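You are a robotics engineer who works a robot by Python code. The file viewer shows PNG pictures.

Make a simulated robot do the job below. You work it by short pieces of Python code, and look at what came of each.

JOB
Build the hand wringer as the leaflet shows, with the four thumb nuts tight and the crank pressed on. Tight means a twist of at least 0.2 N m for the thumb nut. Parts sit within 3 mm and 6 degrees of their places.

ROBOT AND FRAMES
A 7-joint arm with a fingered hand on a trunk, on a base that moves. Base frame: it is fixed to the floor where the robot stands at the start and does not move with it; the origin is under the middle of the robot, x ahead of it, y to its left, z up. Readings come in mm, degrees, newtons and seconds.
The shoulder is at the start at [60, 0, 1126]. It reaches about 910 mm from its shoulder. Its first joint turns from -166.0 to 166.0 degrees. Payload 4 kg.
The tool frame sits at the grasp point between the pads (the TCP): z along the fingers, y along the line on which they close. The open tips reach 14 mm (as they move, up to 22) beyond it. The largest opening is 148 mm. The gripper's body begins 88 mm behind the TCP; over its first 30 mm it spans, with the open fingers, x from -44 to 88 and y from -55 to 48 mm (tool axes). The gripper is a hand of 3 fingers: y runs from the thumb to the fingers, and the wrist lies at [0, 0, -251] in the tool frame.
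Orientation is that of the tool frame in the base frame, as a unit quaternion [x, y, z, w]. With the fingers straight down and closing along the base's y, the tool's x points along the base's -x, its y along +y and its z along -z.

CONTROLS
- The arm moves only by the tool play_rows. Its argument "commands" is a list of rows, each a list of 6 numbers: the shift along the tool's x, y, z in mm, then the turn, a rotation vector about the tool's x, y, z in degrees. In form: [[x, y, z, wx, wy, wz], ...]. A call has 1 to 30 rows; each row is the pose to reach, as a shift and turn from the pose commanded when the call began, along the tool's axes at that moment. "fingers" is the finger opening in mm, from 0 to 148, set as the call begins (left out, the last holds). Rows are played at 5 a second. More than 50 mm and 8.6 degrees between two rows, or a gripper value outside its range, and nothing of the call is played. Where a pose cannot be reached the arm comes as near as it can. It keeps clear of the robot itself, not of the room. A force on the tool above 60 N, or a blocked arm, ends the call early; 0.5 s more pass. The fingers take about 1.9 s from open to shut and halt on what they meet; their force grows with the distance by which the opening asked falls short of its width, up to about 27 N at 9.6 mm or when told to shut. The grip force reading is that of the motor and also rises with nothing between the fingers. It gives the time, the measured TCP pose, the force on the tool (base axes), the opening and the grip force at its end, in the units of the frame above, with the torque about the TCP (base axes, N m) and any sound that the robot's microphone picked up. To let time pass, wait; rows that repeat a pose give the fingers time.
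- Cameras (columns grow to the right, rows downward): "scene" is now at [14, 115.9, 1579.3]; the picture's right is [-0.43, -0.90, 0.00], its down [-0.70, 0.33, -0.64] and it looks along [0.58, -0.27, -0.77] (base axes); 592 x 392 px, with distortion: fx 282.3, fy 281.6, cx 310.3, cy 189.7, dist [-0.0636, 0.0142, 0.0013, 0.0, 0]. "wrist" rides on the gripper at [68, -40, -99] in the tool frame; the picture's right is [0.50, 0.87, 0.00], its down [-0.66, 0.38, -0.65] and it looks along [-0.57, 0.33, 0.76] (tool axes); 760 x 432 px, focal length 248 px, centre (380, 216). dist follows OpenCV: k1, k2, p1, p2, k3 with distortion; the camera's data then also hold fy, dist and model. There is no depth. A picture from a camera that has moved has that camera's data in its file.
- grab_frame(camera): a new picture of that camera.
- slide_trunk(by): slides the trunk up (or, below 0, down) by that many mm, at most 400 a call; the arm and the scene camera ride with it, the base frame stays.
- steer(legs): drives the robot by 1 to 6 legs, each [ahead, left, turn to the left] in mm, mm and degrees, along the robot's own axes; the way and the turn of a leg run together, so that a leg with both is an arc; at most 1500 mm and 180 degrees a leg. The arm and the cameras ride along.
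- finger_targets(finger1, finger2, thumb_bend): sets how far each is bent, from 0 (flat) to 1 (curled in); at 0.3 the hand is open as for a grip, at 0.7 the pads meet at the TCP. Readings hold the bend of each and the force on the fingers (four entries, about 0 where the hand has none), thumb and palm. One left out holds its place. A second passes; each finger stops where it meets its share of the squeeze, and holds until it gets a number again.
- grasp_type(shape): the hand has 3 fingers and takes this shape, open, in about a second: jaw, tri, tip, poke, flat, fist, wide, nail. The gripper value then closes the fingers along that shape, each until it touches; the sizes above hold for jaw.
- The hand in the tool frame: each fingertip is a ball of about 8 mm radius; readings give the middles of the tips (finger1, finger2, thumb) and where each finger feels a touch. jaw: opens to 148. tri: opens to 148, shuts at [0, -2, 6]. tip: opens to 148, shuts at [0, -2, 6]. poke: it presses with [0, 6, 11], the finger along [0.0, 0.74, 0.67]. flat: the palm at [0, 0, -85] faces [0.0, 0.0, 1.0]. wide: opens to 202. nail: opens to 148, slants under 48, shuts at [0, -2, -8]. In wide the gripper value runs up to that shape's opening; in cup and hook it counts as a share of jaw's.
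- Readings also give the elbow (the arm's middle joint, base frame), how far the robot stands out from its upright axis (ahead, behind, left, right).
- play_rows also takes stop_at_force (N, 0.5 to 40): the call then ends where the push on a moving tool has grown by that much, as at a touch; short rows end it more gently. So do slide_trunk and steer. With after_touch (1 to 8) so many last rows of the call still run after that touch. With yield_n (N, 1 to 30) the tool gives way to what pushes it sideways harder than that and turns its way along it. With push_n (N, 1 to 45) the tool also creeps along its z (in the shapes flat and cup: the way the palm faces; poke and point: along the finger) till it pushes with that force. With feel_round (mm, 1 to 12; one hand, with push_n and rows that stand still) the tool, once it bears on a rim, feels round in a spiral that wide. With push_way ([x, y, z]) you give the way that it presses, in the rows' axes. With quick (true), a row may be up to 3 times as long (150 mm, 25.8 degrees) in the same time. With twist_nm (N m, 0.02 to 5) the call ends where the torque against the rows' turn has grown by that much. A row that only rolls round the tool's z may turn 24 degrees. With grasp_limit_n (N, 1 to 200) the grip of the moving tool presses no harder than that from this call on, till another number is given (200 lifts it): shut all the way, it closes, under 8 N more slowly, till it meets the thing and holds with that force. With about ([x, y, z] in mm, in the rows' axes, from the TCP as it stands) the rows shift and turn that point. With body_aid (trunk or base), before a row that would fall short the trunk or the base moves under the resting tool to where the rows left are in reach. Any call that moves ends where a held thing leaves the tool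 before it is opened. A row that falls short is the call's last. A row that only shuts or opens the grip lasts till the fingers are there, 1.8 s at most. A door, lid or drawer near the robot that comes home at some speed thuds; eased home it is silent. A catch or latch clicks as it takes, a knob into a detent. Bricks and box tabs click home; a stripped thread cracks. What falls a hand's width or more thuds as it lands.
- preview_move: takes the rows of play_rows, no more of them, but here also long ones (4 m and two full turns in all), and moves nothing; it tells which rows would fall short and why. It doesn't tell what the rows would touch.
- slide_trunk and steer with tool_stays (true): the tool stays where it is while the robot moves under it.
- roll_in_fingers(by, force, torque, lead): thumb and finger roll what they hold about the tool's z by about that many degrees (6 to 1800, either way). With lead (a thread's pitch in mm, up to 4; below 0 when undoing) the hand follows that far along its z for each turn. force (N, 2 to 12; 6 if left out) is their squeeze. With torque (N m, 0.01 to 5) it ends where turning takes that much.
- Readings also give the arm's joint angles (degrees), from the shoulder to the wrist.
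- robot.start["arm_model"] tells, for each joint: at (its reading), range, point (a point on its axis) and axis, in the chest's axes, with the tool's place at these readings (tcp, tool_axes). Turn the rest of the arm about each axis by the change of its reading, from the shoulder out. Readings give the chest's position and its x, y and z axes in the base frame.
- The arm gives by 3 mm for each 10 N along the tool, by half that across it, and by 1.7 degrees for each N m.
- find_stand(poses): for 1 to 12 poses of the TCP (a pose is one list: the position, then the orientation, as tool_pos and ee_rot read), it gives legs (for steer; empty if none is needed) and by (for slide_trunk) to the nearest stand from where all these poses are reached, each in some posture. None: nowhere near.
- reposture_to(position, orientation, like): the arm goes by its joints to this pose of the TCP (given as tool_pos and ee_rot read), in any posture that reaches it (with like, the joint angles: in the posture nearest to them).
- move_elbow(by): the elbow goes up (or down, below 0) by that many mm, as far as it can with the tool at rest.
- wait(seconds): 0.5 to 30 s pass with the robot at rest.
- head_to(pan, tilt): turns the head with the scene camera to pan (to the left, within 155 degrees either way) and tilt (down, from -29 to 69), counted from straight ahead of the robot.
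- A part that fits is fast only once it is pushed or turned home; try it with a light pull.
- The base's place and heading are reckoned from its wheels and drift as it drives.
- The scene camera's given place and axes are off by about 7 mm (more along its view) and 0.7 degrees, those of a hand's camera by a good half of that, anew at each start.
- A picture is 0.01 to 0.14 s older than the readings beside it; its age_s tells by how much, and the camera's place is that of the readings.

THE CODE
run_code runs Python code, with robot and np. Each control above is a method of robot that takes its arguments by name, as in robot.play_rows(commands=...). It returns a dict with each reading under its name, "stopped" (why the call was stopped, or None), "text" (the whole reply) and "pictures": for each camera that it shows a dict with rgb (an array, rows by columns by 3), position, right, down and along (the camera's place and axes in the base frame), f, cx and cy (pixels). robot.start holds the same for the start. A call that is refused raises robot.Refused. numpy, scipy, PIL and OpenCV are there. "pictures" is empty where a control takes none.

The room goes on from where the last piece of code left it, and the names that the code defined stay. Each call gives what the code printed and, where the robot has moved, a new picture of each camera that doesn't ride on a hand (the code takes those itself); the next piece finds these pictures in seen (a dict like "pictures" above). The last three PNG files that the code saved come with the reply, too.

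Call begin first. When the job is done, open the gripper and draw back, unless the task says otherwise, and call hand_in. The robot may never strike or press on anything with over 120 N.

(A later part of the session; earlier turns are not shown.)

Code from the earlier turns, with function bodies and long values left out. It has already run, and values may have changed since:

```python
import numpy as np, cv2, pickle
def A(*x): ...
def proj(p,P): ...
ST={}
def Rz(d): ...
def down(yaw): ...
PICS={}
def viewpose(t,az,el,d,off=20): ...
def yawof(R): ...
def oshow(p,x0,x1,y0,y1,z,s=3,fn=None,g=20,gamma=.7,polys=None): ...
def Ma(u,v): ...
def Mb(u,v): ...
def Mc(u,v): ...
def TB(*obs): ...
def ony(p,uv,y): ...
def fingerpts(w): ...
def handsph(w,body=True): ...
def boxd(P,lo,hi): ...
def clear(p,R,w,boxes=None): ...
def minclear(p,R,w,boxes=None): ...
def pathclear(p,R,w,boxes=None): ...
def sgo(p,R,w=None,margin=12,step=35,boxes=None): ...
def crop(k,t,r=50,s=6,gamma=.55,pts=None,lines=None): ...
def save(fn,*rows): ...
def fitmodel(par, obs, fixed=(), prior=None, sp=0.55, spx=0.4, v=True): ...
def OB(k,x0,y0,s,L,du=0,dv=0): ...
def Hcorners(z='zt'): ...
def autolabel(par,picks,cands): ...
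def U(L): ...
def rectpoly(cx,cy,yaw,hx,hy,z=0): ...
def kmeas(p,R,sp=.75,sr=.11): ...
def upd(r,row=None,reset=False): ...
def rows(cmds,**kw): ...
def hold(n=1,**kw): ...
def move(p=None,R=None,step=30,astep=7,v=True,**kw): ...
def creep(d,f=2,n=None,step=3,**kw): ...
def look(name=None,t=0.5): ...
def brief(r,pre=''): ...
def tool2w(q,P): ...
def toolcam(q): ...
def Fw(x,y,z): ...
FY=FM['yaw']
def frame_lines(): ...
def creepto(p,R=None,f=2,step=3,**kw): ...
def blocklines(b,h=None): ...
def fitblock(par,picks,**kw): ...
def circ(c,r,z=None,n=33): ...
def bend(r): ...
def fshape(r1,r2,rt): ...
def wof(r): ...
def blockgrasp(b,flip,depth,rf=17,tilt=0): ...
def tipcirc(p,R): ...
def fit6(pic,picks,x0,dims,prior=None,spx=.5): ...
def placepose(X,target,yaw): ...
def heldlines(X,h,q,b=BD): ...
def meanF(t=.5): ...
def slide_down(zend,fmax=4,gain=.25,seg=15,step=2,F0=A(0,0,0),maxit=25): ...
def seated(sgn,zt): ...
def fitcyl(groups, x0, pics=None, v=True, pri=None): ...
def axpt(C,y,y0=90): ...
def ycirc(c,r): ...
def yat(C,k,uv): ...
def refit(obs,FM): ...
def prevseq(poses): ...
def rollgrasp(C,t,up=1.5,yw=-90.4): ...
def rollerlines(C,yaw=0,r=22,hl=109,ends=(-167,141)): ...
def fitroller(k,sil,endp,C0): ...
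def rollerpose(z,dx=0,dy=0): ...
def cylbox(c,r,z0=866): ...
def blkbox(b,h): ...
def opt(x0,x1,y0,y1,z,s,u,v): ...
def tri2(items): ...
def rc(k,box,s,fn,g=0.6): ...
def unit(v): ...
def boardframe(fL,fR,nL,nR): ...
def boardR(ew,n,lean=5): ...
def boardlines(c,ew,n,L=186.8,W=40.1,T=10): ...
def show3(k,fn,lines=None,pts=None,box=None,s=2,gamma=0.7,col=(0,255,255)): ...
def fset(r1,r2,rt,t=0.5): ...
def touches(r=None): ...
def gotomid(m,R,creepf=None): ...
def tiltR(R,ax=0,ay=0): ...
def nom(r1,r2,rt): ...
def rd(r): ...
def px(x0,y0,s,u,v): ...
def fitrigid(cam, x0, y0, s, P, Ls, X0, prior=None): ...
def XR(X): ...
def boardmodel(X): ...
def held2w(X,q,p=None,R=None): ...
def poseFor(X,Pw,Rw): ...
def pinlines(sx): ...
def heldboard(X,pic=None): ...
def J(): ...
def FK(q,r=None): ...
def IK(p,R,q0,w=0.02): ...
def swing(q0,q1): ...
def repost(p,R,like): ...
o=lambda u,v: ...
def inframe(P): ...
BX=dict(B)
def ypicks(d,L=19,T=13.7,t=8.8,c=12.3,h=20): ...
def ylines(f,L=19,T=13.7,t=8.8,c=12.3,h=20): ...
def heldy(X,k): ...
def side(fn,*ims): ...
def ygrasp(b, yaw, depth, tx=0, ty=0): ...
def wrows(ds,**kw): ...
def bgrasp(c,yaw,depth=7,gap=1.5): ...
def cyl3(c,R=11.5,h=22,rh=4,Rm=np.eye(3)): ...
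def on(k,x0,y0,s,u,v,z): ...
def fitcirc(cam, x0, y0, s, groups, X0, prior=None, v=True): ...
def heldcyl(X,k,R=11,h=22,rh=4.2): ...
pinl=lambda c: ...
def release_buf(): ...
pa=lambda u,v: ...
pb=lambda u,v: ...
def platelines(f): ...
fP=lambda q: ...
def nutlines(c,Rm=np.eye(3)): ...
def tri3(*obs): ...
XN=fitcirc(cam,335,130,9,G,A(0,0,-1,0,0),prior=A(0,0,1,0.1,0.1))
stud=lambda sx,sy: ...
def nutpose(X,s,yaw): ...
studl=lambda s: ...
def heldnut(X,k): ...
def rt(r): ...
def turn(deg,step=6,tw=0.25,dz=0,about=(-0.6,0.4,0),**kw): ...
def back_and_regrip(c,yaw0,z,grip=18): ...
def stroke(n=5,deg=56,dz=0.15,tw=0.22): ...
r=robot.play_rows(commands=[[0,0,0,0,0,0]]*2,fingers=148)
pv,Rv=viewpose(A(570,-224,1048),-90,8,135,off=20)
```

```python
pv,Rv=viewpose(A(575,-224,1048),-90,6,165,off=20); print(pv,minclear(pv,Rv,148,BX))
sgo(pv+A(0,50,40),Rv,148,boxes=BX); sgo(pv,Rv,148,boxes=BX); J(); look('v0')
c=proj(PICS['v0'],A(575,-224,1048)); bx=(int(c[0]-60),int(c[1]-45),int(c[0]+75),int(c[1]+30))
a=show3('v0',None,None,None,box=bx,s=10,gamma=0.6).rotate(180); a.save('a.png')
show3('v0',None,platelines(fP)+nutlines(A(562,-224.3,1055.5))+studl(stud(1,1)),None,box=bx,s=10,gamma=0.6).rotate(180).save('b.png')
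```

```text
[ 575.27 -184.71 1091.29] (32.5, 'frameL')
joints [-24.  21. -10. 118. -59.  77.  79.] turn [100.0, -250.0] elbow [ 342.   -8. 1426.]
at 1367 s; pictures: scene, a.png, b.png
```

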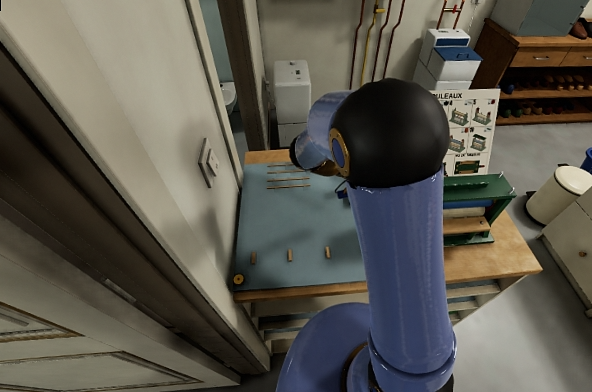

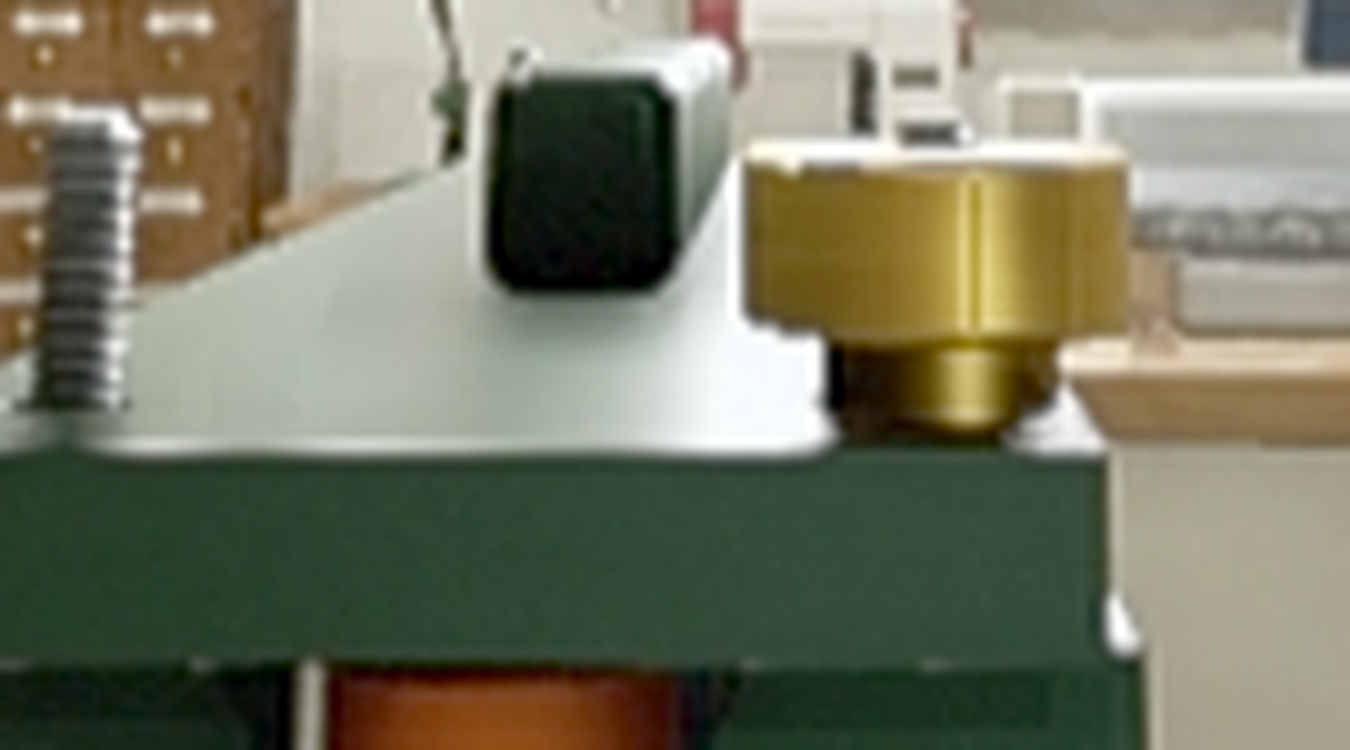

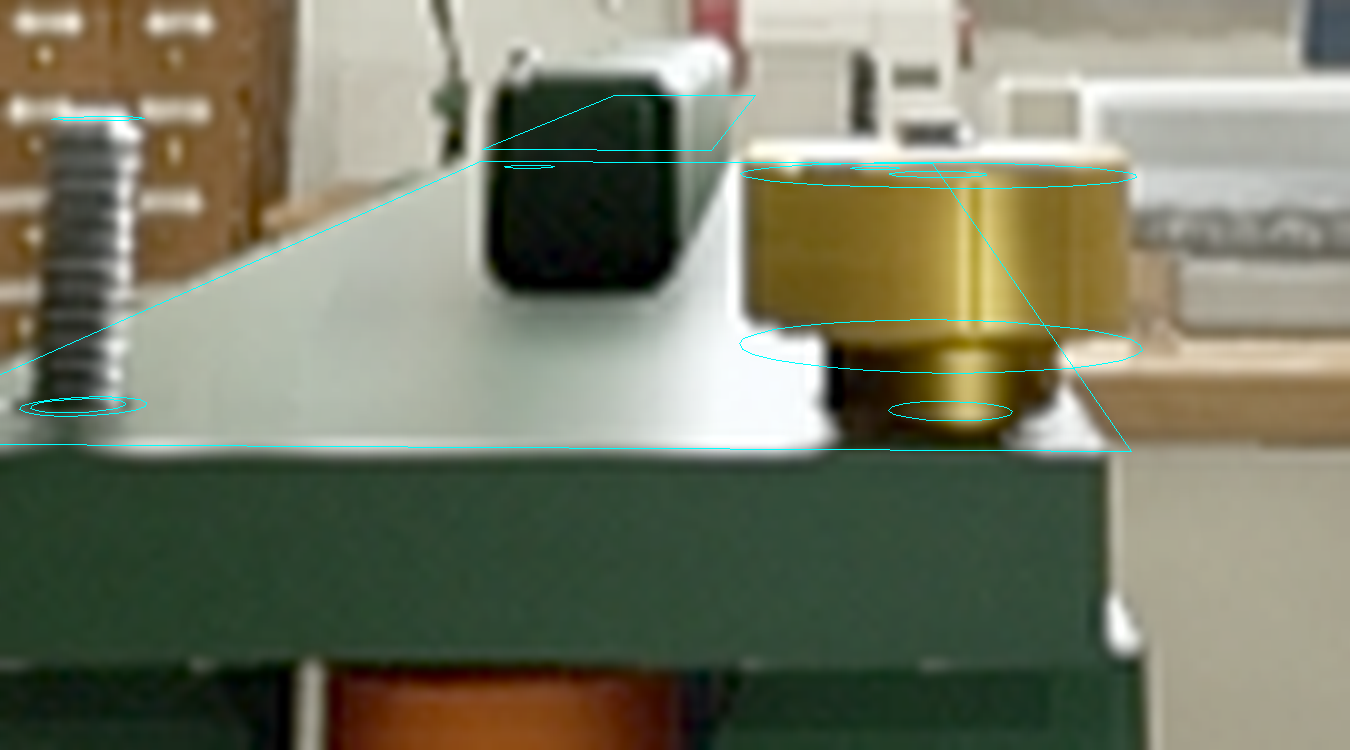

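```python
sgo(pv+A(0,50,40),Rv,148,boxes=BX)
sgo(A(590,-150,1130),down(-150),148,boxes=BX)
r=robot.play_rows(commands=[[0,0,0,0,0,0]]*2,fingers=36); upd(r)
move(A(575,-210,1105),down(-60),v=False); move(A(562,-224.4,1090),down(35),v=False); J()
move(A(562,-224.4,1075),down(35),v=False)
creepto(A(562.0,-224.4,1057.3),down(35),2.5,2.5); rd(ST['r'])
r=robot.play_rows(commands=[[0,0,0,0,0,0]]*5,fingers=10,grasp_limit_n=18); upd(r); rt(r)
done=stroke(dz=0.1)
r=robot.wait(seconds=0.6); upd(r); rt(r)
look('g4'); show3('g4','a.png',None,None,box=(335,130,435,230),s=7,gamma=0.7)
```

```text
joints [  21.    9.   -2.  107.    1.   64. -148.] turn [330.0, -20.0] elbow [ 283. -105. 1448.]
None [ 561.2 -225.  1058.6] [[23.5, 13.8, 5.7], [-23.9, 12.8, 5.9], [-0.6, -25.4, 5.1]] [0.1, 0.0, 0.0, 0.1, 0.1, 0.1] [-0.1, 0.0, -0.8]
[]
None [ 561.7 -225.1 1058.1] yaw 34.9 F [-0.4, -0.2, -0.7] T [0.0, 0.01, -0.02] [10.3, 11.3, 0.0, 0.0, 9.4] [360.0, -20.0] []
None [ 561.7 -224.7 1058.2] yaw -21.0 F [-0.9, 2.0, -0.9] T [0.01, 0.02, 0.04] [14.5, 14.2, 0.0, 0.0, 12.8] [320.0, -80.0] []
None [ 560.4 -224.2 1058.4] yaw -76.7 F [-1.0, -1.1, 0.2] T [0.03, -0.01, 0.1] [14.3, 14.3, 0.1, 0.0, 14.5] [220.0, -140.0] []
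None [ 560.3 -224.4 1058.2] yaw -132.5 F [2.0, 0.8, 0.7] T [0.01, -0.02, 0.21] [17.3, 15.6, 0.0, 0.0, 14.9] [210.0, -190.0] []
None [ 562.  -225.5 1057.9] yaw -188.7 F [3.0, -0.2, -0.2] T [-0.02, 0.04, 0.09] [16.2, 15.3, 0.1, 0.1, 13.7] [150.0, -250.0] []
stopped in row 7: the torque grew by the amount asked; the commanded pose is now the measured one [ 561.8 -225.6 1058.3] yaw -205.3 F [0.2, -0.3, -0.3] T [0.02, 0.01, 0.27] [16.9, 17.1, 0.0, 0.0, 16.3] [140.0, -270.0] []
None [ 561.7 -225.6 1058.3] yaw -205.3 F [-0.2, -0.7, 0.1] T [0.01, -0.01, 0.29] [16.8, 16.9, 0.0, 0.0, 16.6] None []
at 1407 s; pictures: scene, a.png
```

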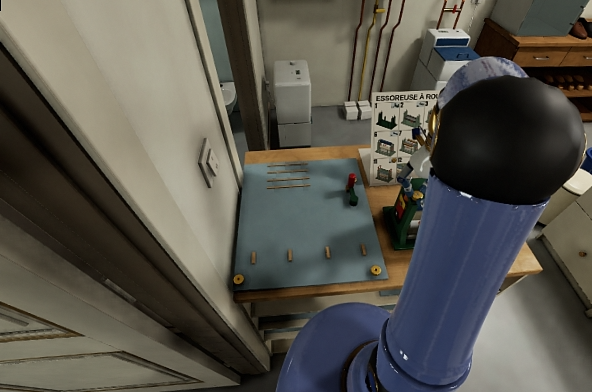

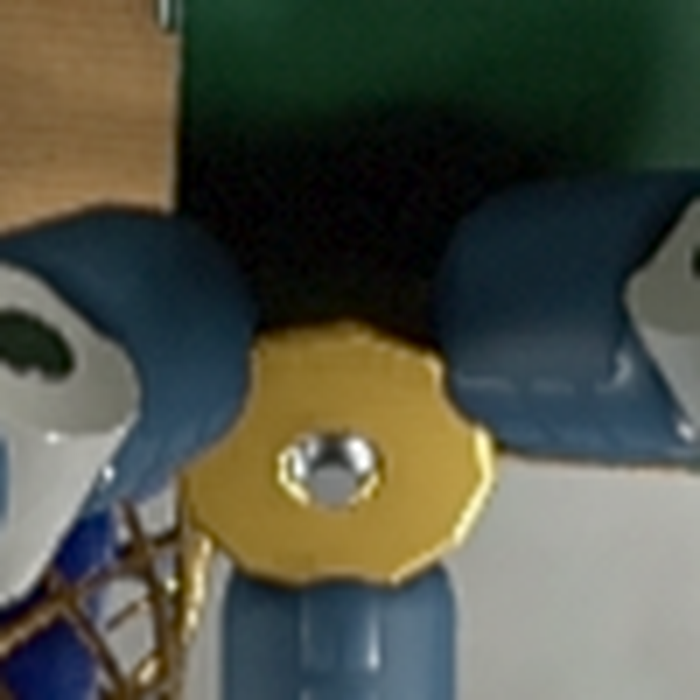

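```python
def mT(n=3):
    v=[]
    for i in range(n):
        r=robot.wait(seconds=0.5); v.append(r['wrist_torque'][2])
    upd(r); return float(np.mean(v))
print(mT())
for i in range(5):
    r=turn(3,step=1,tw=0.1,about=(0,0,0)); t=mT(); print(t)
    if t>=0.35: break
look('g4'); show3('g4','a.png',None,None,box=(335,130,435,230),s=7,gamma=0.7)
```

```text
0.2866666666666667
None [ 562.3 -224.8 1058.2] yaw -208.2 F [-1.1, -0.2, 0.1] T [0.01, 0.01, 0.36] [16.7, 15.9, 0.0, 0.0, 17.2] [130.0, -270.0] []
0.33
None [ 562.4 -226.4 1056.9] yaw -211.3 F [1.8, -2.7, 0.2] T [-0.04, 0.06, 0.2] [14.4, 18.9, 0.0, 0.0, 15.0] [130.0, -270.0] []
0.27666666666666667
None [ 567.2 -222.3 1057.4] yaw -214.3 F [13.2, 4.4, 0.6] T [-0.01, -0.01, 0.03] [15.4, 16.6, 0.0, 0.0, 13.6] [130.0, -270.0] []
0.023333333333333334
None [ 567.4 -222.2 1057.6] yaw -217.8 F [12.7, 5.4, 0.4] T [-0.03, -0.06, 0.03] [14.6, 18.9, 0.1, 0.1, 16.5] [120.0, -280.0] []
-0.0033333333333333335
None [ 567.  -223.5 1057.9] yaw -220.9 F [13.2, 5.2, 0.9] T [0.05, -0.01, 0.05] [15.6, 19.4, 0.1, 0.1, 14.8] [120.0, -280.0] []
0.06333333333333334
at 1423 s; pictures: scene, a.png
```

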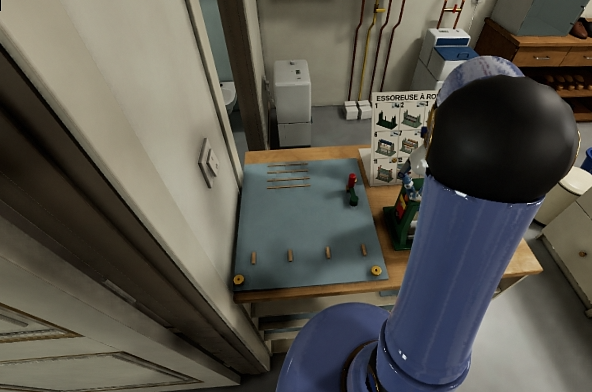

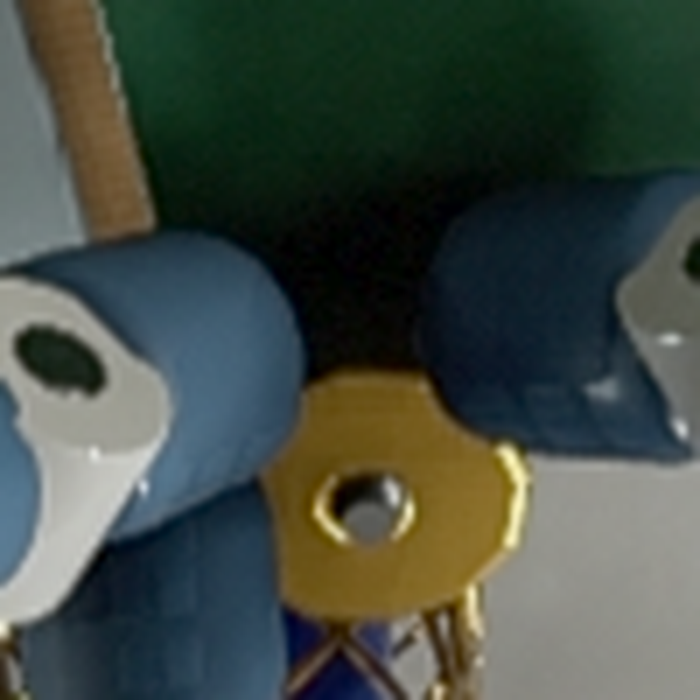

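```python
r=robot.play_rows(commands=[[0,0,0,0,0,0]]*6,fingers=44); upd(r,reset=True); rt(r); print(r['fingertips'])
wrows([(0,0,10),(0,0,30),(0,0,50),(0,0,50)]); 
turn(-65,step=15,tw=0,about=(0,0,0)); turn(-65,step=15,tw=0,about=(0,0,0))
move(Fw(-10,70,1150),down(-91),v=False); move(Fw(-10,70,1152),down(-91),v=False); look('g5')
show3('g5','a.png',platelines(fP)+frame_lines(),None,box=(200,0,560,330),s=3.6,gamma=0.6,col=(255,0,255))
```

```text
None [ 567.1 -223.6 1058.3] yaw -220.7 F [-0.3, 1.2, -0.6] T [-0.01, -0.01, 0.01] [0.1, 0.0, 0.0, 0.1, 0.0] [120.0, -280.0] []
[[24.6, 15.4, 5.2], [-25.8, 15.6, 5.9], [0.5, -30.0, 6.5]]
None [ 561.7 -226.  1106.3] yaw -155.6 F [-0.2, 0.1, -0.5] T [0.0, 0.02, 0.01] [0.0, 0.0, 0.0, 0.0, 0.0] [140.0, -210.0] []
None [ 562.9 -224.3 1107.6] yaw -90.7 F [-0.7, -0.7, 0.8] T [0.01, 0.02, -0.02] [0.0, 0.0, 0.1, 0.0, 0.0] [200.0, -150.0] []
at 1433 s; pictures: scene, a.png
```

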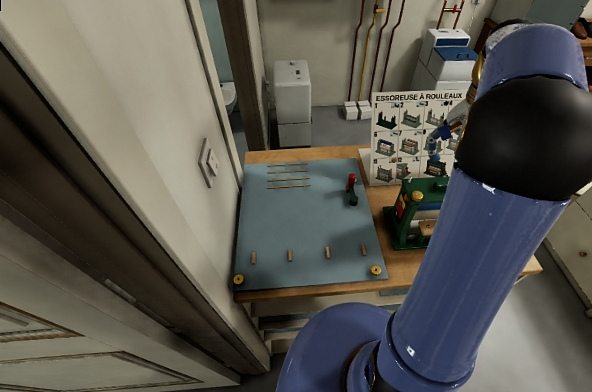

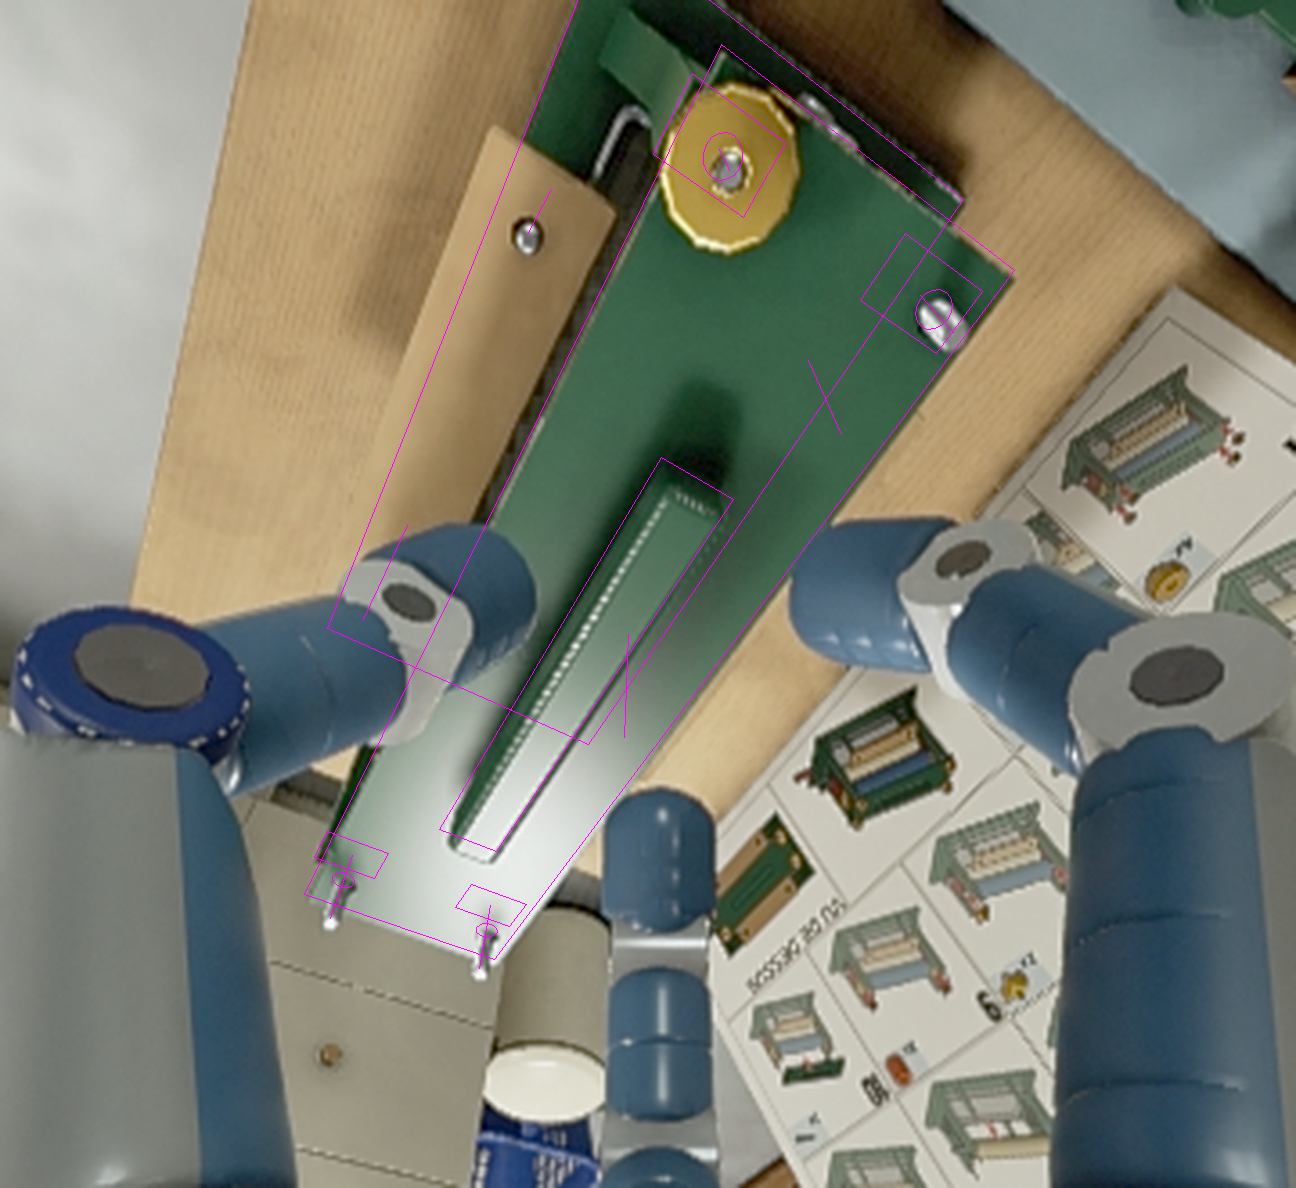

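```python
r=robot.play_rows(commands=[[0,0,0,0,0,0]]*2,fingers=40,grasp_limit_n=12); upd(r)
move(A(600,-130,1110),down(-91),v=False)
move(A(530,-110,1000),down(-91),v=False)
N2=A(454,-127.5,883.3); Rg=down(-91)
move(N2+A(0,0,45),Rg,v=False); move(N2+A(0,0,40),Rg,v=False); J(); look('n1')
show3('n1','a.png',nutlines(N2),None,box=(320,80,460,220),s=7,gamma=0.7,col=(255,0,255))
```

```text
joints [  1.  10. -13. 145.   5.  25. -17.] turn [250.0, -230.0] elbow [ 292.  -78. 1449.]
at 1439 s; pictures: scene, a.png
```

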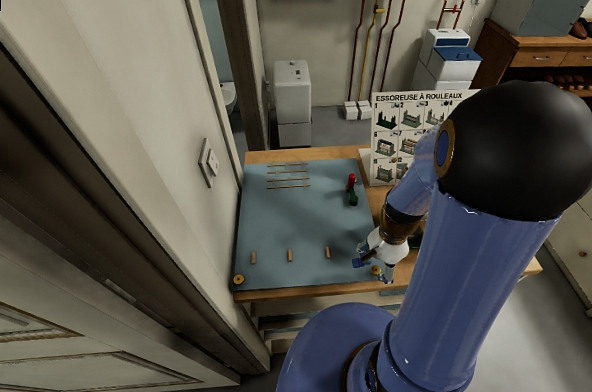

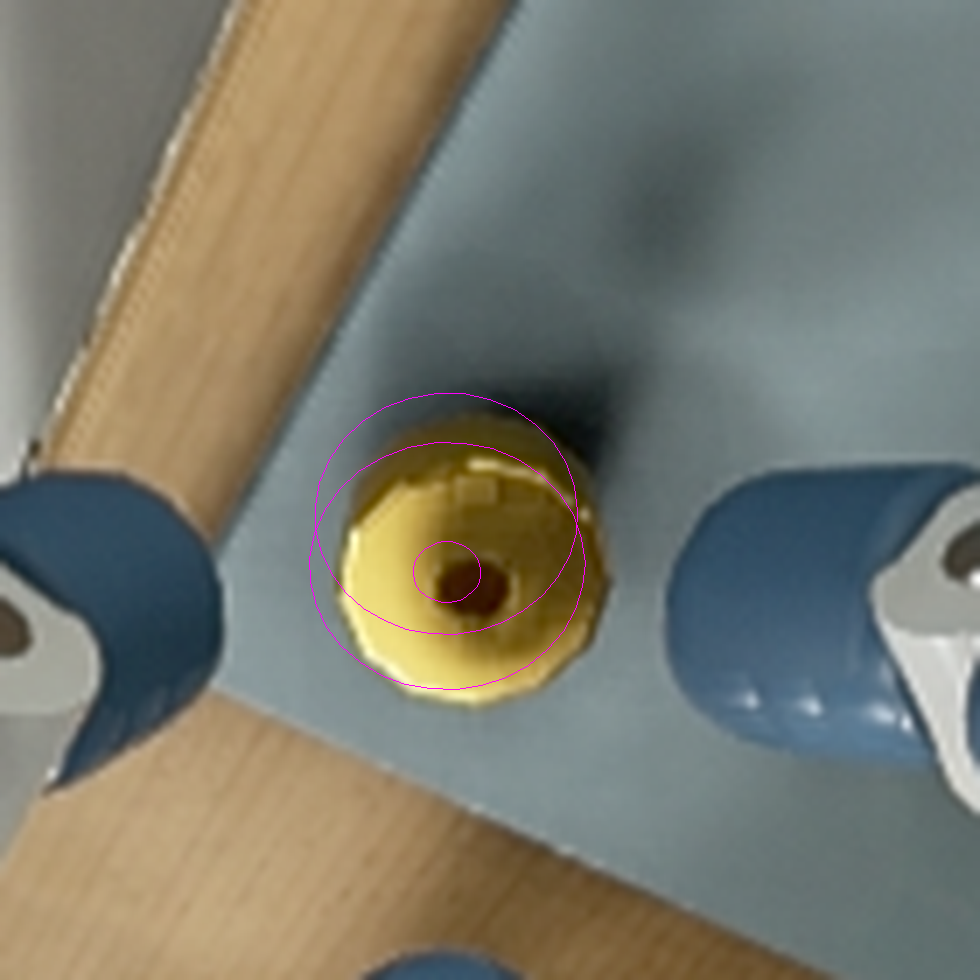

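```python
def picknut(N,Rg):
    pg=A(N[0],N[1],884.6)
    move(pg+A(0,0,22),Rg,step=10,v=False)
    creepto(pg,Rg,2.5,2); rd(ST['r']); assert not ST['r']['stopped']
    r=robot.play_rows(commands=[[0,0,0,0,0,0]]*4,fingers=10,grasp_limit_n=12); upd(r); rd(r)
    r=robot.wait(seconds=0.6); upd(r)
    move(ST['p']+A(0,0,10),Rg,step=4,v=False); rd(ST['r'])
    assert min(ST['r']['finger forces'][i] for i in (0,1,4))>3
def overstud(s,yaw,via=()):
    RN=down(yaw); pN=s+A(0,0,17.3)-RN@A(-0.4,0.2,0)
    for v in via: move(v,RN,step=30,v=False)
    move(pN+A(0,0,45),RN,step=25,v=False); J()
    move(pN+A(0,0,24),RN,step=8,v=False); move(pN+A(0,0,21),RN,step=8,v=False); print(ST['p']-pN,ST['mp']-pN)
    look('g3')
    show3('g3','a.png',heldnut(XN,'g3')+studl(s),None,box=(335,90,435,230),s=8,gamma=0.7,col=(255,0,255))
    return pN,RN
N2=on('n1',320,80,7,473,589,883.3); print(N2)
picknut(N2,Rg)
move(A(520,-120,975),Rg,step=15,v=False)
move(A(610,-110,1110),Rg,step=25,v=False); J()
S2_=stud(1,-1)+A(0.4,0,0)
pN,RN=overstud(S2_,5,[A(630,-300,1125)])
```

```text
[ 457.03 -127.83  883.3 ]
None [ 456.5 -126.4  883.9] [[23.4, 14.1, 5.6], [-24.2, 14.3, 6.1], [-0.6, -28.1, 5.6]] [0.1, 0.0, 0.0, 0.1, 0.1, 0.0] [-1.5, 0.2, -1.3]
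[]
None [ 456.6 -126.5  883.9] [[15.4, 7.8, 4.7], [-16.1, 9.2, 4.8], [0.1, -18.0, 5.2]] [8.7, 8.9, 0.1, 0.0, 9.0, 0.0] [-0.4, 0.0, 0.2]
['touch: [[12.4, 5.6, 5.6], [-10.7, 6.7, 5.0], [-0.6, -13.0, 5.2]]']
None [ 455.3 -126.1  896. ] [[15.1, 8.9, 5.0], [-16.1, 9.2, 4.8], [0.1, -18.0, 5.2]] [9.0, 9.4, 0.0, 0.0, 8.8, 0.0] [0.0, -0.4, -0.1]
['touch: [[11.2, 5.4, 4.5], [-11.0, 6.8, 4.9], [-0.5, -13.1, 4.7]]']
joints [ -4.  11. -11. 101.   2.  68.  -7.] turn [230.0, -170.0] elbow [ 302.  -70. 1448.]
joints [  41.   43.   -8.   49.    6.   88. -142.] turn [330.0, -30.0] elbow [ 388. -241. 1343.]
[ 0.21 -0.3  20.74] [ 0.73 -1.03 20.1 ]
at 1457 s; pictures: scene, a.png
```

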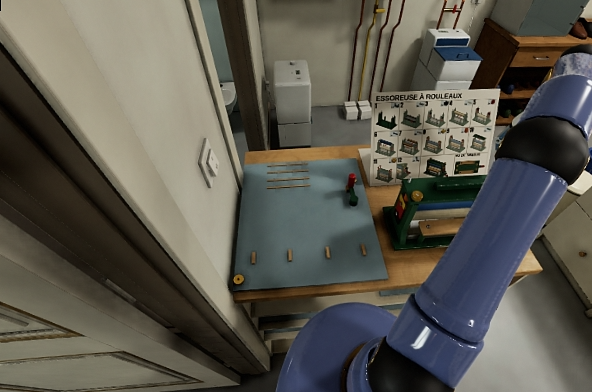

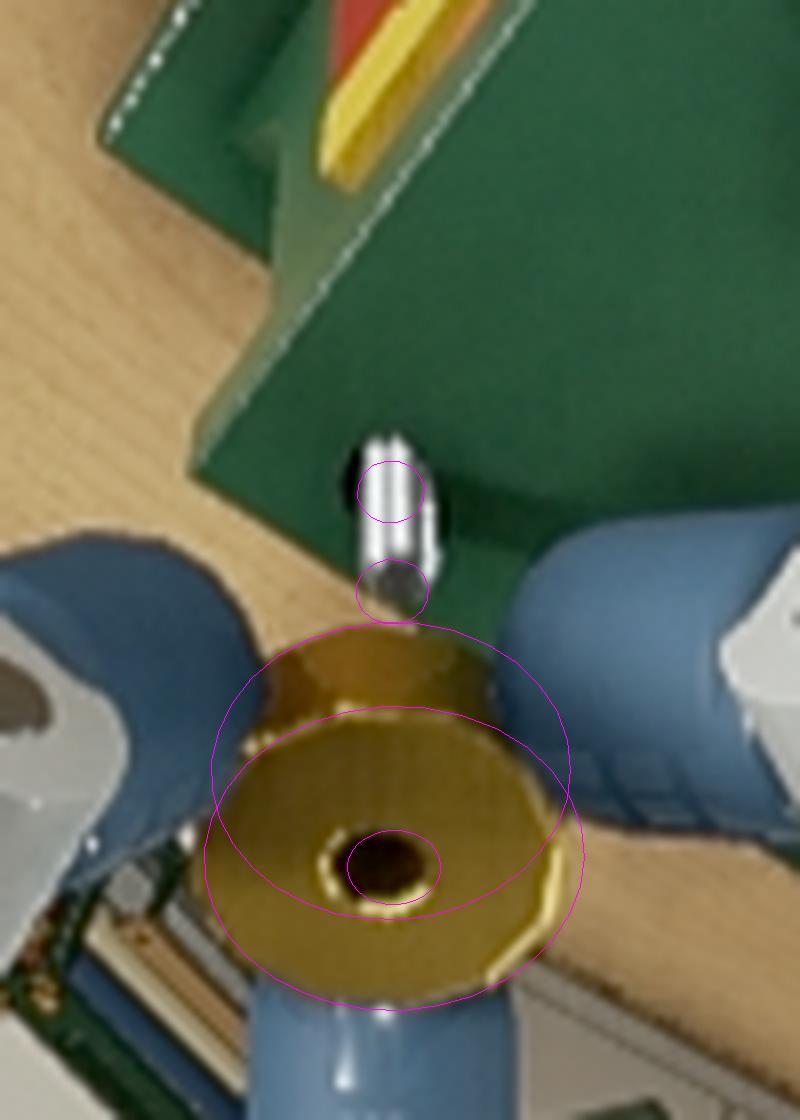

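```python
def dropnut(su,hu,dzt=-1.0):
    p=PICS['g3']; zt=p['ap'][2]+dzt
    st=on('g3',335,90,8,*su,1058.8); nh=on('g3',335,90,8,*hu,zt); d=(st-nh)*A(1,1,0); print(st,nh,d)
    wrows([tuple(d+A(0,0,-7)),tuple(d+A(0,0,-14)),tuple(d+A(0,0,-14))]); print(ST['p']-pN,ST['mp']-pN)
    wrows([(0,0,-1.0*i) for i in range(1,30)],stop_at_force=2.5); rd(ST['r']); print(ST['p']-pN,ST['mp']-pN,ST['r']['wrist_torque'])
    return st
c2=dropnut((398,583),(380,866))
look('g4'); show3('g4','a.png',None,None,box=(335,110,435,230),s=7,gamma=0.7)
```

```text
[ 612.7  -475.06 1058.8 ] [ 614.43 -475.8  1095.92] [-1.72  0.74 -0.  ]
[-1.33  0.37  6.63] [-0.27  0.37  5.9 ]
stopped in row 26: the force on the tool changed by as much as was asked; the commanded pose now lies on the row's line, as far along as the tool got [ 612.9 -475.2 1057.8] [[15.1, 7.3, 4.9], [-16.7, 9.0, 4.4], [0.0, -17.9, 4.8]] [9.2, 9.5, 0.1, 0.0, 10.1, 0.0] [1.6, 0.1, 1.2]
['touch: [[11.5, 3.5, 5.0], [-12.2, 7.3, 5.0], [-1.5, -13.1, 5.1]]']
[ -0.37  -0.03 -18.3 ] [ -0.37  -0.03 -18.3 ] [0.01, 0.0, -0.02]
at 1464 s; pictures: scene, a.png
```

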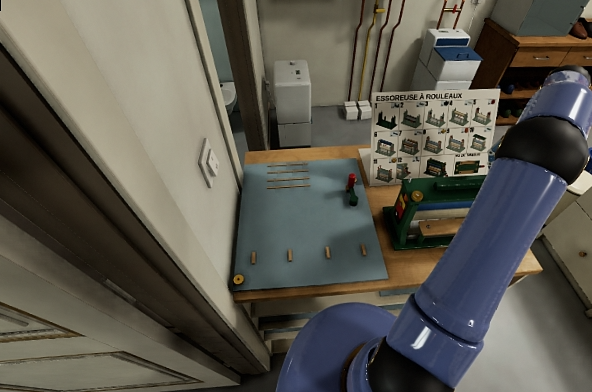

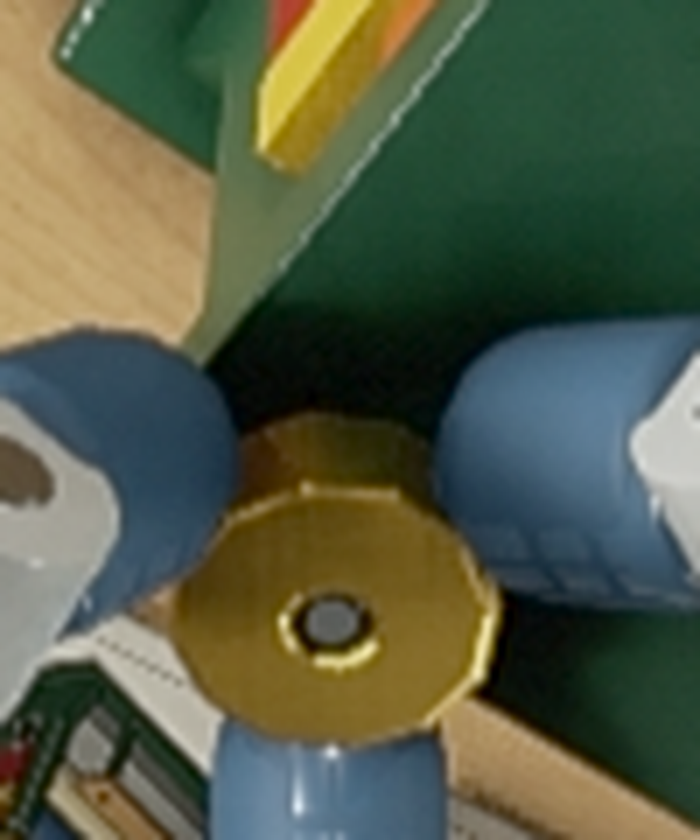

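```python
def turnq(deg,step=5,tw=0.12,dz=0):
    n=int(np.ceil(abs(deg)/step)); cmds=[[0,0,dz*i/n,0,0,deg*i/n] for i in range(1,n+1)]; cmds+=[cmds[-1]]*min(2,30-n)
    k=dict(commands=cmds)
    if tw: k['twist_nm']=tw
    r=robot.play_rows(**k); upd(r,reset=True); return r
def regrip(c,yaw0,z,grip):
    r=robot.play_rows(commands=[[0,0,0,0,0,0]]*4,fingers=37); upd(r,reset=True)
    assert max(r['finger forces'])<1.0, r['text']
    cur=yawof(ST['R']); d=(yaw0-cur)%360
    if d>350: d-=360
    if abs(d)>5:
        turnq(-d/2,20,0); turnq(-d/2,20,0)
    for i in range(2): move(A(c[0],c[1],z),down(yaw0),v=False)
    r=robot.play_rows(commands=[[0,0,0,0,0,0]]*5,fingers=10,grasp_limit_n=grip); upd(r); rt(r)
def rundown(c,yaw0,z0,tot=0,first=True,maxs=6):
    for s in range(maxs):
        if not(first and s==0): regrip(c,yaw0,max(z0-tot/360*0.8,1056.3),18)
        for i in range(5):
            y0=yawof(ST['R']); r=turnq(57,5,0.12,0.14); tot+=(y0-yawof(ST['R']))%360
            F=r['contact_force']
            if r['stopped'] or r['wrist_torque'][2]>0.14 or np.linalg.norm(F)>7:
                print('total',round(tot)); rt(r); return tot
        print('total',round(tot)); rt(r)
    return tot
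c2=(612.9,-475.1)
tot=rundown(c2,5,1058.3)
look('g4'); show3('g4','a.png',None,None,box=(335,110,435,230),s=7,gamma=0.7)
```

```text
total 285
None [ 612.8 -475.5 1057.6] yaw 79.8 F [2.2, 0.2, -1.3] T [-0.03, 0.02, 0.05] [8.1, 8.9, 0.1, 0.0, 10.7] [50.0, -320.0] []
None [ 612.8 -475.4 1058.5] yaw 4.7 F [1.0, -1.1, -0.2] T [0.0, 0.02, 0.0] [9.4, 9.6, 0.0, 0.0, 9.7] [340.0, -40.0] []
total 570
None [ 613.6 -475.8 1057.1] yaw 80.0 F [2.9, -2.1, -0.6] T [-0.02, -0.04, 0.02] [13.6, 13.0, 0.0, 0.0, 15.8] [50.0, -320.0] []
None [ 613.6 -474.5 1054.4] yaw 5.0 F [0.1, -0.8, -0.4] T [0.03, -0.06, -0.07] [16.1, 17.2, 0.1, 0.0, 18.6] [340.0, -40.0] []
total 660
stopped in row 8: the torque grew by the amount asked; the commanded pose is now the measured one [ 615.2 -475.5 1055.6] yaw -85.2 F [0.6, -1.3, 0.2] T [-0.02, -0.01, 0.17] [14.8, 23.9, 0.0, 0.0, 23.0] [250.0, -130.0] []
at 1517 s; pictures: scene, a.png
```

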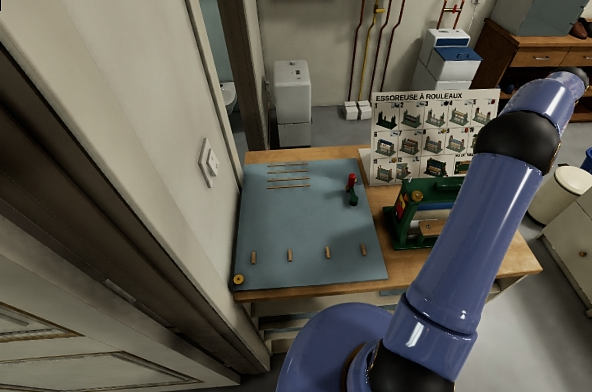

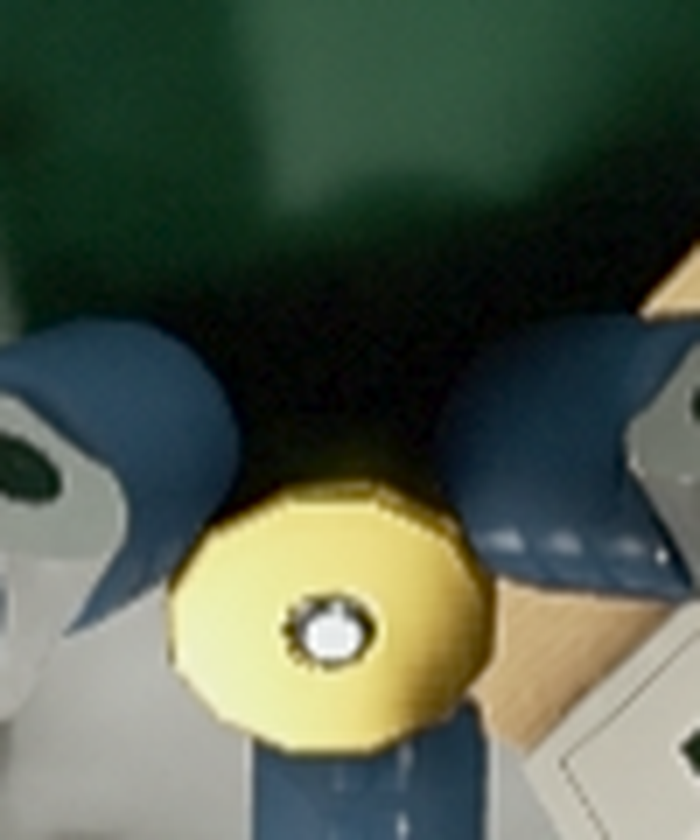

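```python
rd(robot.wait(seconds=0.5))
r=robot.play_rows(commands=[[0,0,0,0,0,0]]*2+[[0,0,-2,0,0,0]]*3,fingers=37); upd(r,reset=True); rd(r)
def regrip(c,yaw0,z,grip):
    r=robot.play_rows(commands=[[0,0,0,0,0,0]]*4,fingers=37); upd(r,reset=True)
    assert max(r['finger forces'])<1.0, r['text']
    cur=yawof(ST['R']); d=(yaw0-cur)%360
    if d>350: d-=360
    wrows([(0,0,3)])
    if abs(d)>5:
        turnq(-d/2,20,0); turnq(-d/2,20,0)
    for h in (6,3.5,1.5,0): move(A(c[0],c[1],z+h),down(yaw0),v=False)
    r=robot.play_rows(commands=[[0,0,0,0,0,0]]*5,fingers=10,grasp_limit_n=grip); upd(r); rt(r)
def rundown(c,yaw0,z0,tot=0,first=True,maxs=6):
    for s in range(maxs):
        if not(first and s==0): regrip(c,yaw0,max(z0-tot/360*0.8,1057.0),18)
        for i in range(5):
            y0=yawof(ST['R']); r=turnq(57,5,0.12,0.1); tot+=(y0-yawof(ST['R']))%360
            F=r['contact_force']
            if r['stopped'] or r['wrist_torque'][2]>0.14 or np.linalg.norm(F)>7:
                print('total',round(tot)); rt(r); touches(r); return tot
        print('total',round(tot)); rt(r)
    return tot
c2=(613.1,-475.1)
tot=rundown(c2,5,1058.8,tot,first=False)
look('g4'); show3('g4','a.png',None,None,box=(335,110,435,230),s=7,gamma=0.7)
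```

```text
None [ 615.3 -475.4 1055.6] [[14.7, 8.1, 4.8], [-13.4, 11.6, 5.7], [-0.7, -17.6, 6.0]] [14.2, 25.6, 0.1, 0.1, 22.8, 0.0] [0.4, -0.2, 0.5]
['touch: [[11.2, 5.9, 5.3], [-12.2, 8.0, 11.2], [-0.3, -13.9, 7.4]]']
None [ 614.6 -474.3 1058.3] [[22.3, 13.6, 6.4], [-23.0, 14.5, 6.2], [-0.4, -25.5, 5.8]] [0.1, 0.0, 0.0, 0.0, 0.0, 0.1] [0.7, -0.9, -0.1]
[]
None [ 613.3 -474.8 1056.1] yaw 4.8 F [2.0, 0.1, -0.7] T [-0.01, 0.0, 0.04] [8.8, 9.8, 0.0, 0.0, 10.0] [340.0, -40.0] []
total 945
None [ 612.8 -475.4 1056.9] yaw 79.9 F [-0.1, -0.5, 0.0] T [-0.02, 0.01, 0.03] [10.4, 10.8, 0.0, 0.0, 12.2] [50.0, -320.0] []
None [ 612.5 -474.6 1056.2] yaw 5.0 F [0.2, 2.7, 0.5] T [0.01, 0.0, 0.02] [7.9, 11.3, 0.0, 0.0, 9.3] [340.0, -40.0] []
total 1173
None [ 614.  -474.7 1056.2] yaw -222.8 F [2.8, -0.2, 0.0] T [0.01, -0.04, 0.2] [14.5, 13.9, 0.1, 0.1, 15.4] [110.0, -260.0] []
['touch: [[11.8, 5.1, 5.1], [-9.4, 6.7, 5.3], [-0.3, -12.2, 3.8]]']
at 1567 s; pictures: scene, a.png
```

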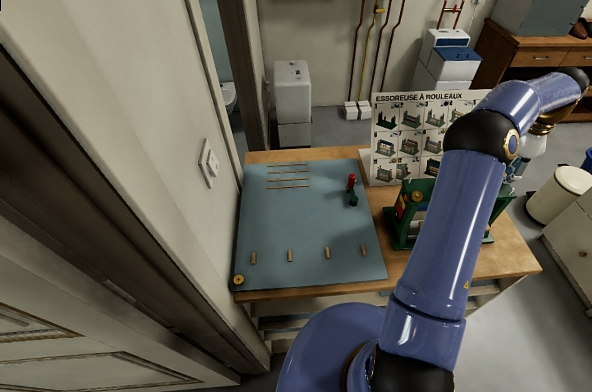

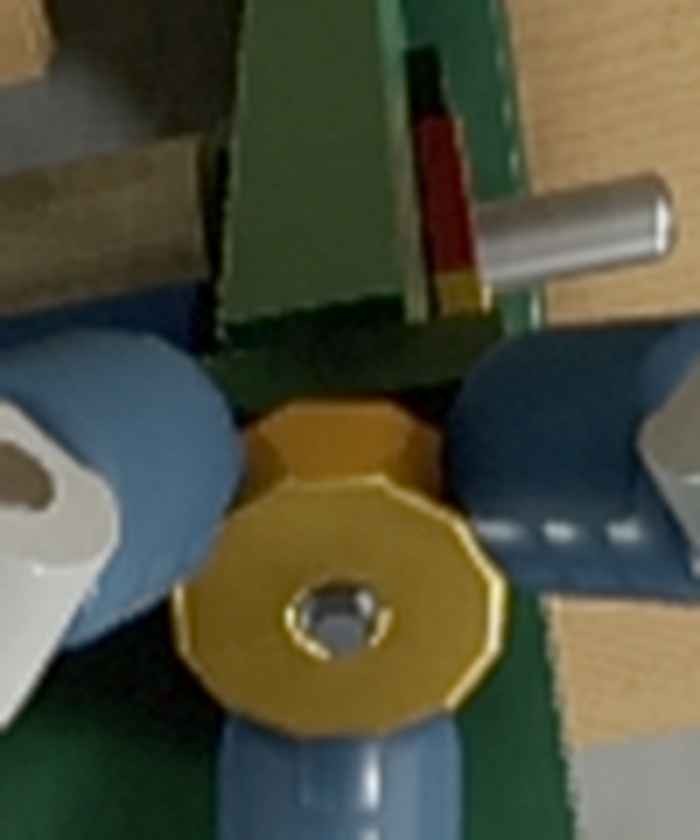

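```python
def tighten(goal=0.30,maxn=25,grip=22,step=2):
    r=robot.play_rows(commands=[[0,0,0,0,0,0]]*3,grasp_limit_n=grip); upd(r)
    log=[]
    for i in range(maxn):
        t=mT(2); r=ST['r']; log.append((round(t,2),round(float(np.linalg.norm(r['contact_force'])),1),r['finger forces'][0]))
        if t>=goal or np.linalg.norm(r['contact_force'])>7: break
        s=step if t>0.15 else 5
        turnq(s,s/2,0.15)
    print(log); rd(ST['r']); return t
look('ga'); t=tighten(); look('gb')
side('a.png',show3('ga',None,None,None,box=(345,150,425,230),s=8,gamma=0.7),show3('gb',None,None,None,box=(345,150,425,230),s=8,gamma=0.7))
```

```text
[(0.18, 2.9, 17.0), (0.18, 4.9, 17.5), (0.18, 3.4, 17.9), (0.18, 2.7, 17.7), (0.17, 3.9, 18.5), (0.18, 4.8, 18.2), (0.21, 5.5, 18.6), (0.22, 5.5, 19.0), (0.19, 4.2, 18.6), (0.21, 4.0, 18.5), (0.25, 2.6, 18.5), (0.21, 4.8, 18.4), (0.2, 5.8, 18.3), (0.21, 2.8, 18.1), (0.25, 5.0, 17.8), (0.22, 2.4, 18.0), (0.22, 3.2, 18.0), (0.26, 2.9, 17.6), (0.27, 3.1, 17.4), (0.26, 2.6, 17.8), (0.28, 3.4, 17.4), (0.29, 4.7, 18.1), (0.32, 2.6, 18.2)]
None [ 613.8 -474.6 1056.2] [[15.8, 7.4, 4.3], [-15.1, 8.2, 4.6], [-0.2, -17.7, 4.2]] [18.2, 17.3, 0.0, 0.1, 20.4, 0.0] [2.4, -0.4, 0.9]
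['touch: [[11.2, 6.4, 4.2], [-10.8, 5.3, 5.6], [-0.4, -12.7, 2.9]]']
at 1621 s; pictures: scene, a.png
```

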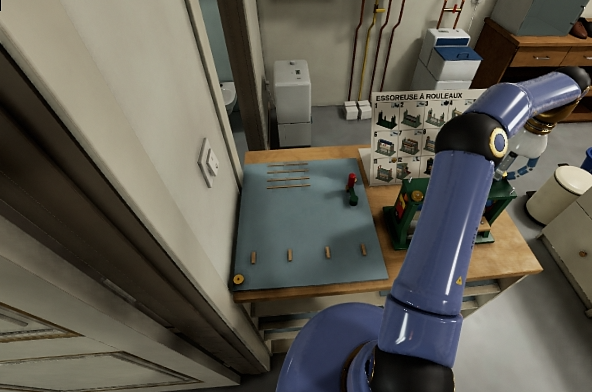

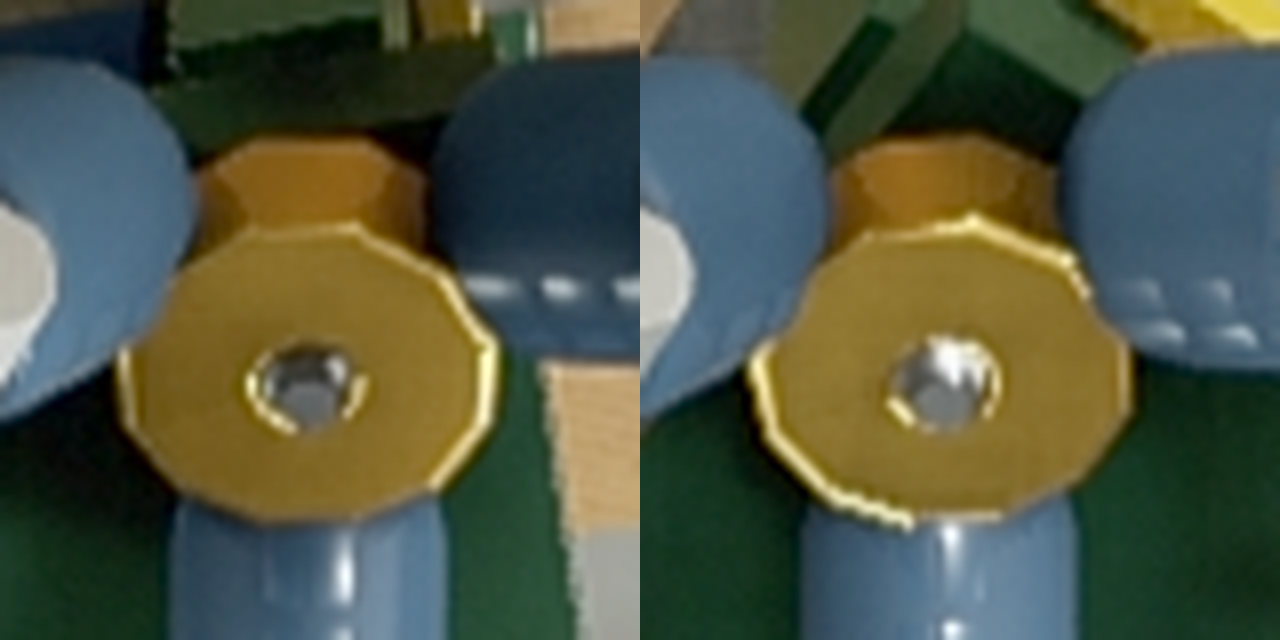

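```python
def letgo(yaw=None):
    r=robot.play_rows(commands=[[0,0,0,0,0,0]]*5,fingers=40); upd(r,reset=True); rt(r)
    wrows([(0,0,10),(0,0,30),(0,0,55),(0,0,55)])
    if yaw is not None:
        d=(yaw-yawof(ST['R']))%360; turnq(-d/2,20,0); turnq(-d/2,20,0)
letgo(-120)
r=robot.play_rows(commands=[[0,0,0,0,0,0]]*2,grasp_limit_n=12); upd(r)
move(A(640,-300,1125),down(-110),v=False); move(A(720,-90,1080),down(-90),v=False); J()
move(A(760,-85,1000),down(-60),v=False); move(A(762,-87,995),down(-60),v=False); look('n1')
N3=tri3(('n0',280,60,6,1000,492),('g2',320,110,9,0,0)) if False else A(776,-126,883.3)
oshow(PICS['n1'],660,830,-190,-50,883.3,6,'a.png',g=10)
```

```text
None [ 611.7 -474.5 1057.2] yaw 93.1 F [-0.1, 0.7, 0.7] T [-0.02, 0.0, -0.03] [0.1, 0.1, 0.0, 0.0, 0.0] [70.0, -310.0] []
joints [-14.  33. -24.  77.  13.  74. -11.] turn [210.0, -180.0] elbow [ 403.  -34. 1391.]
at 1634 s; pictures: scene, a.png
```

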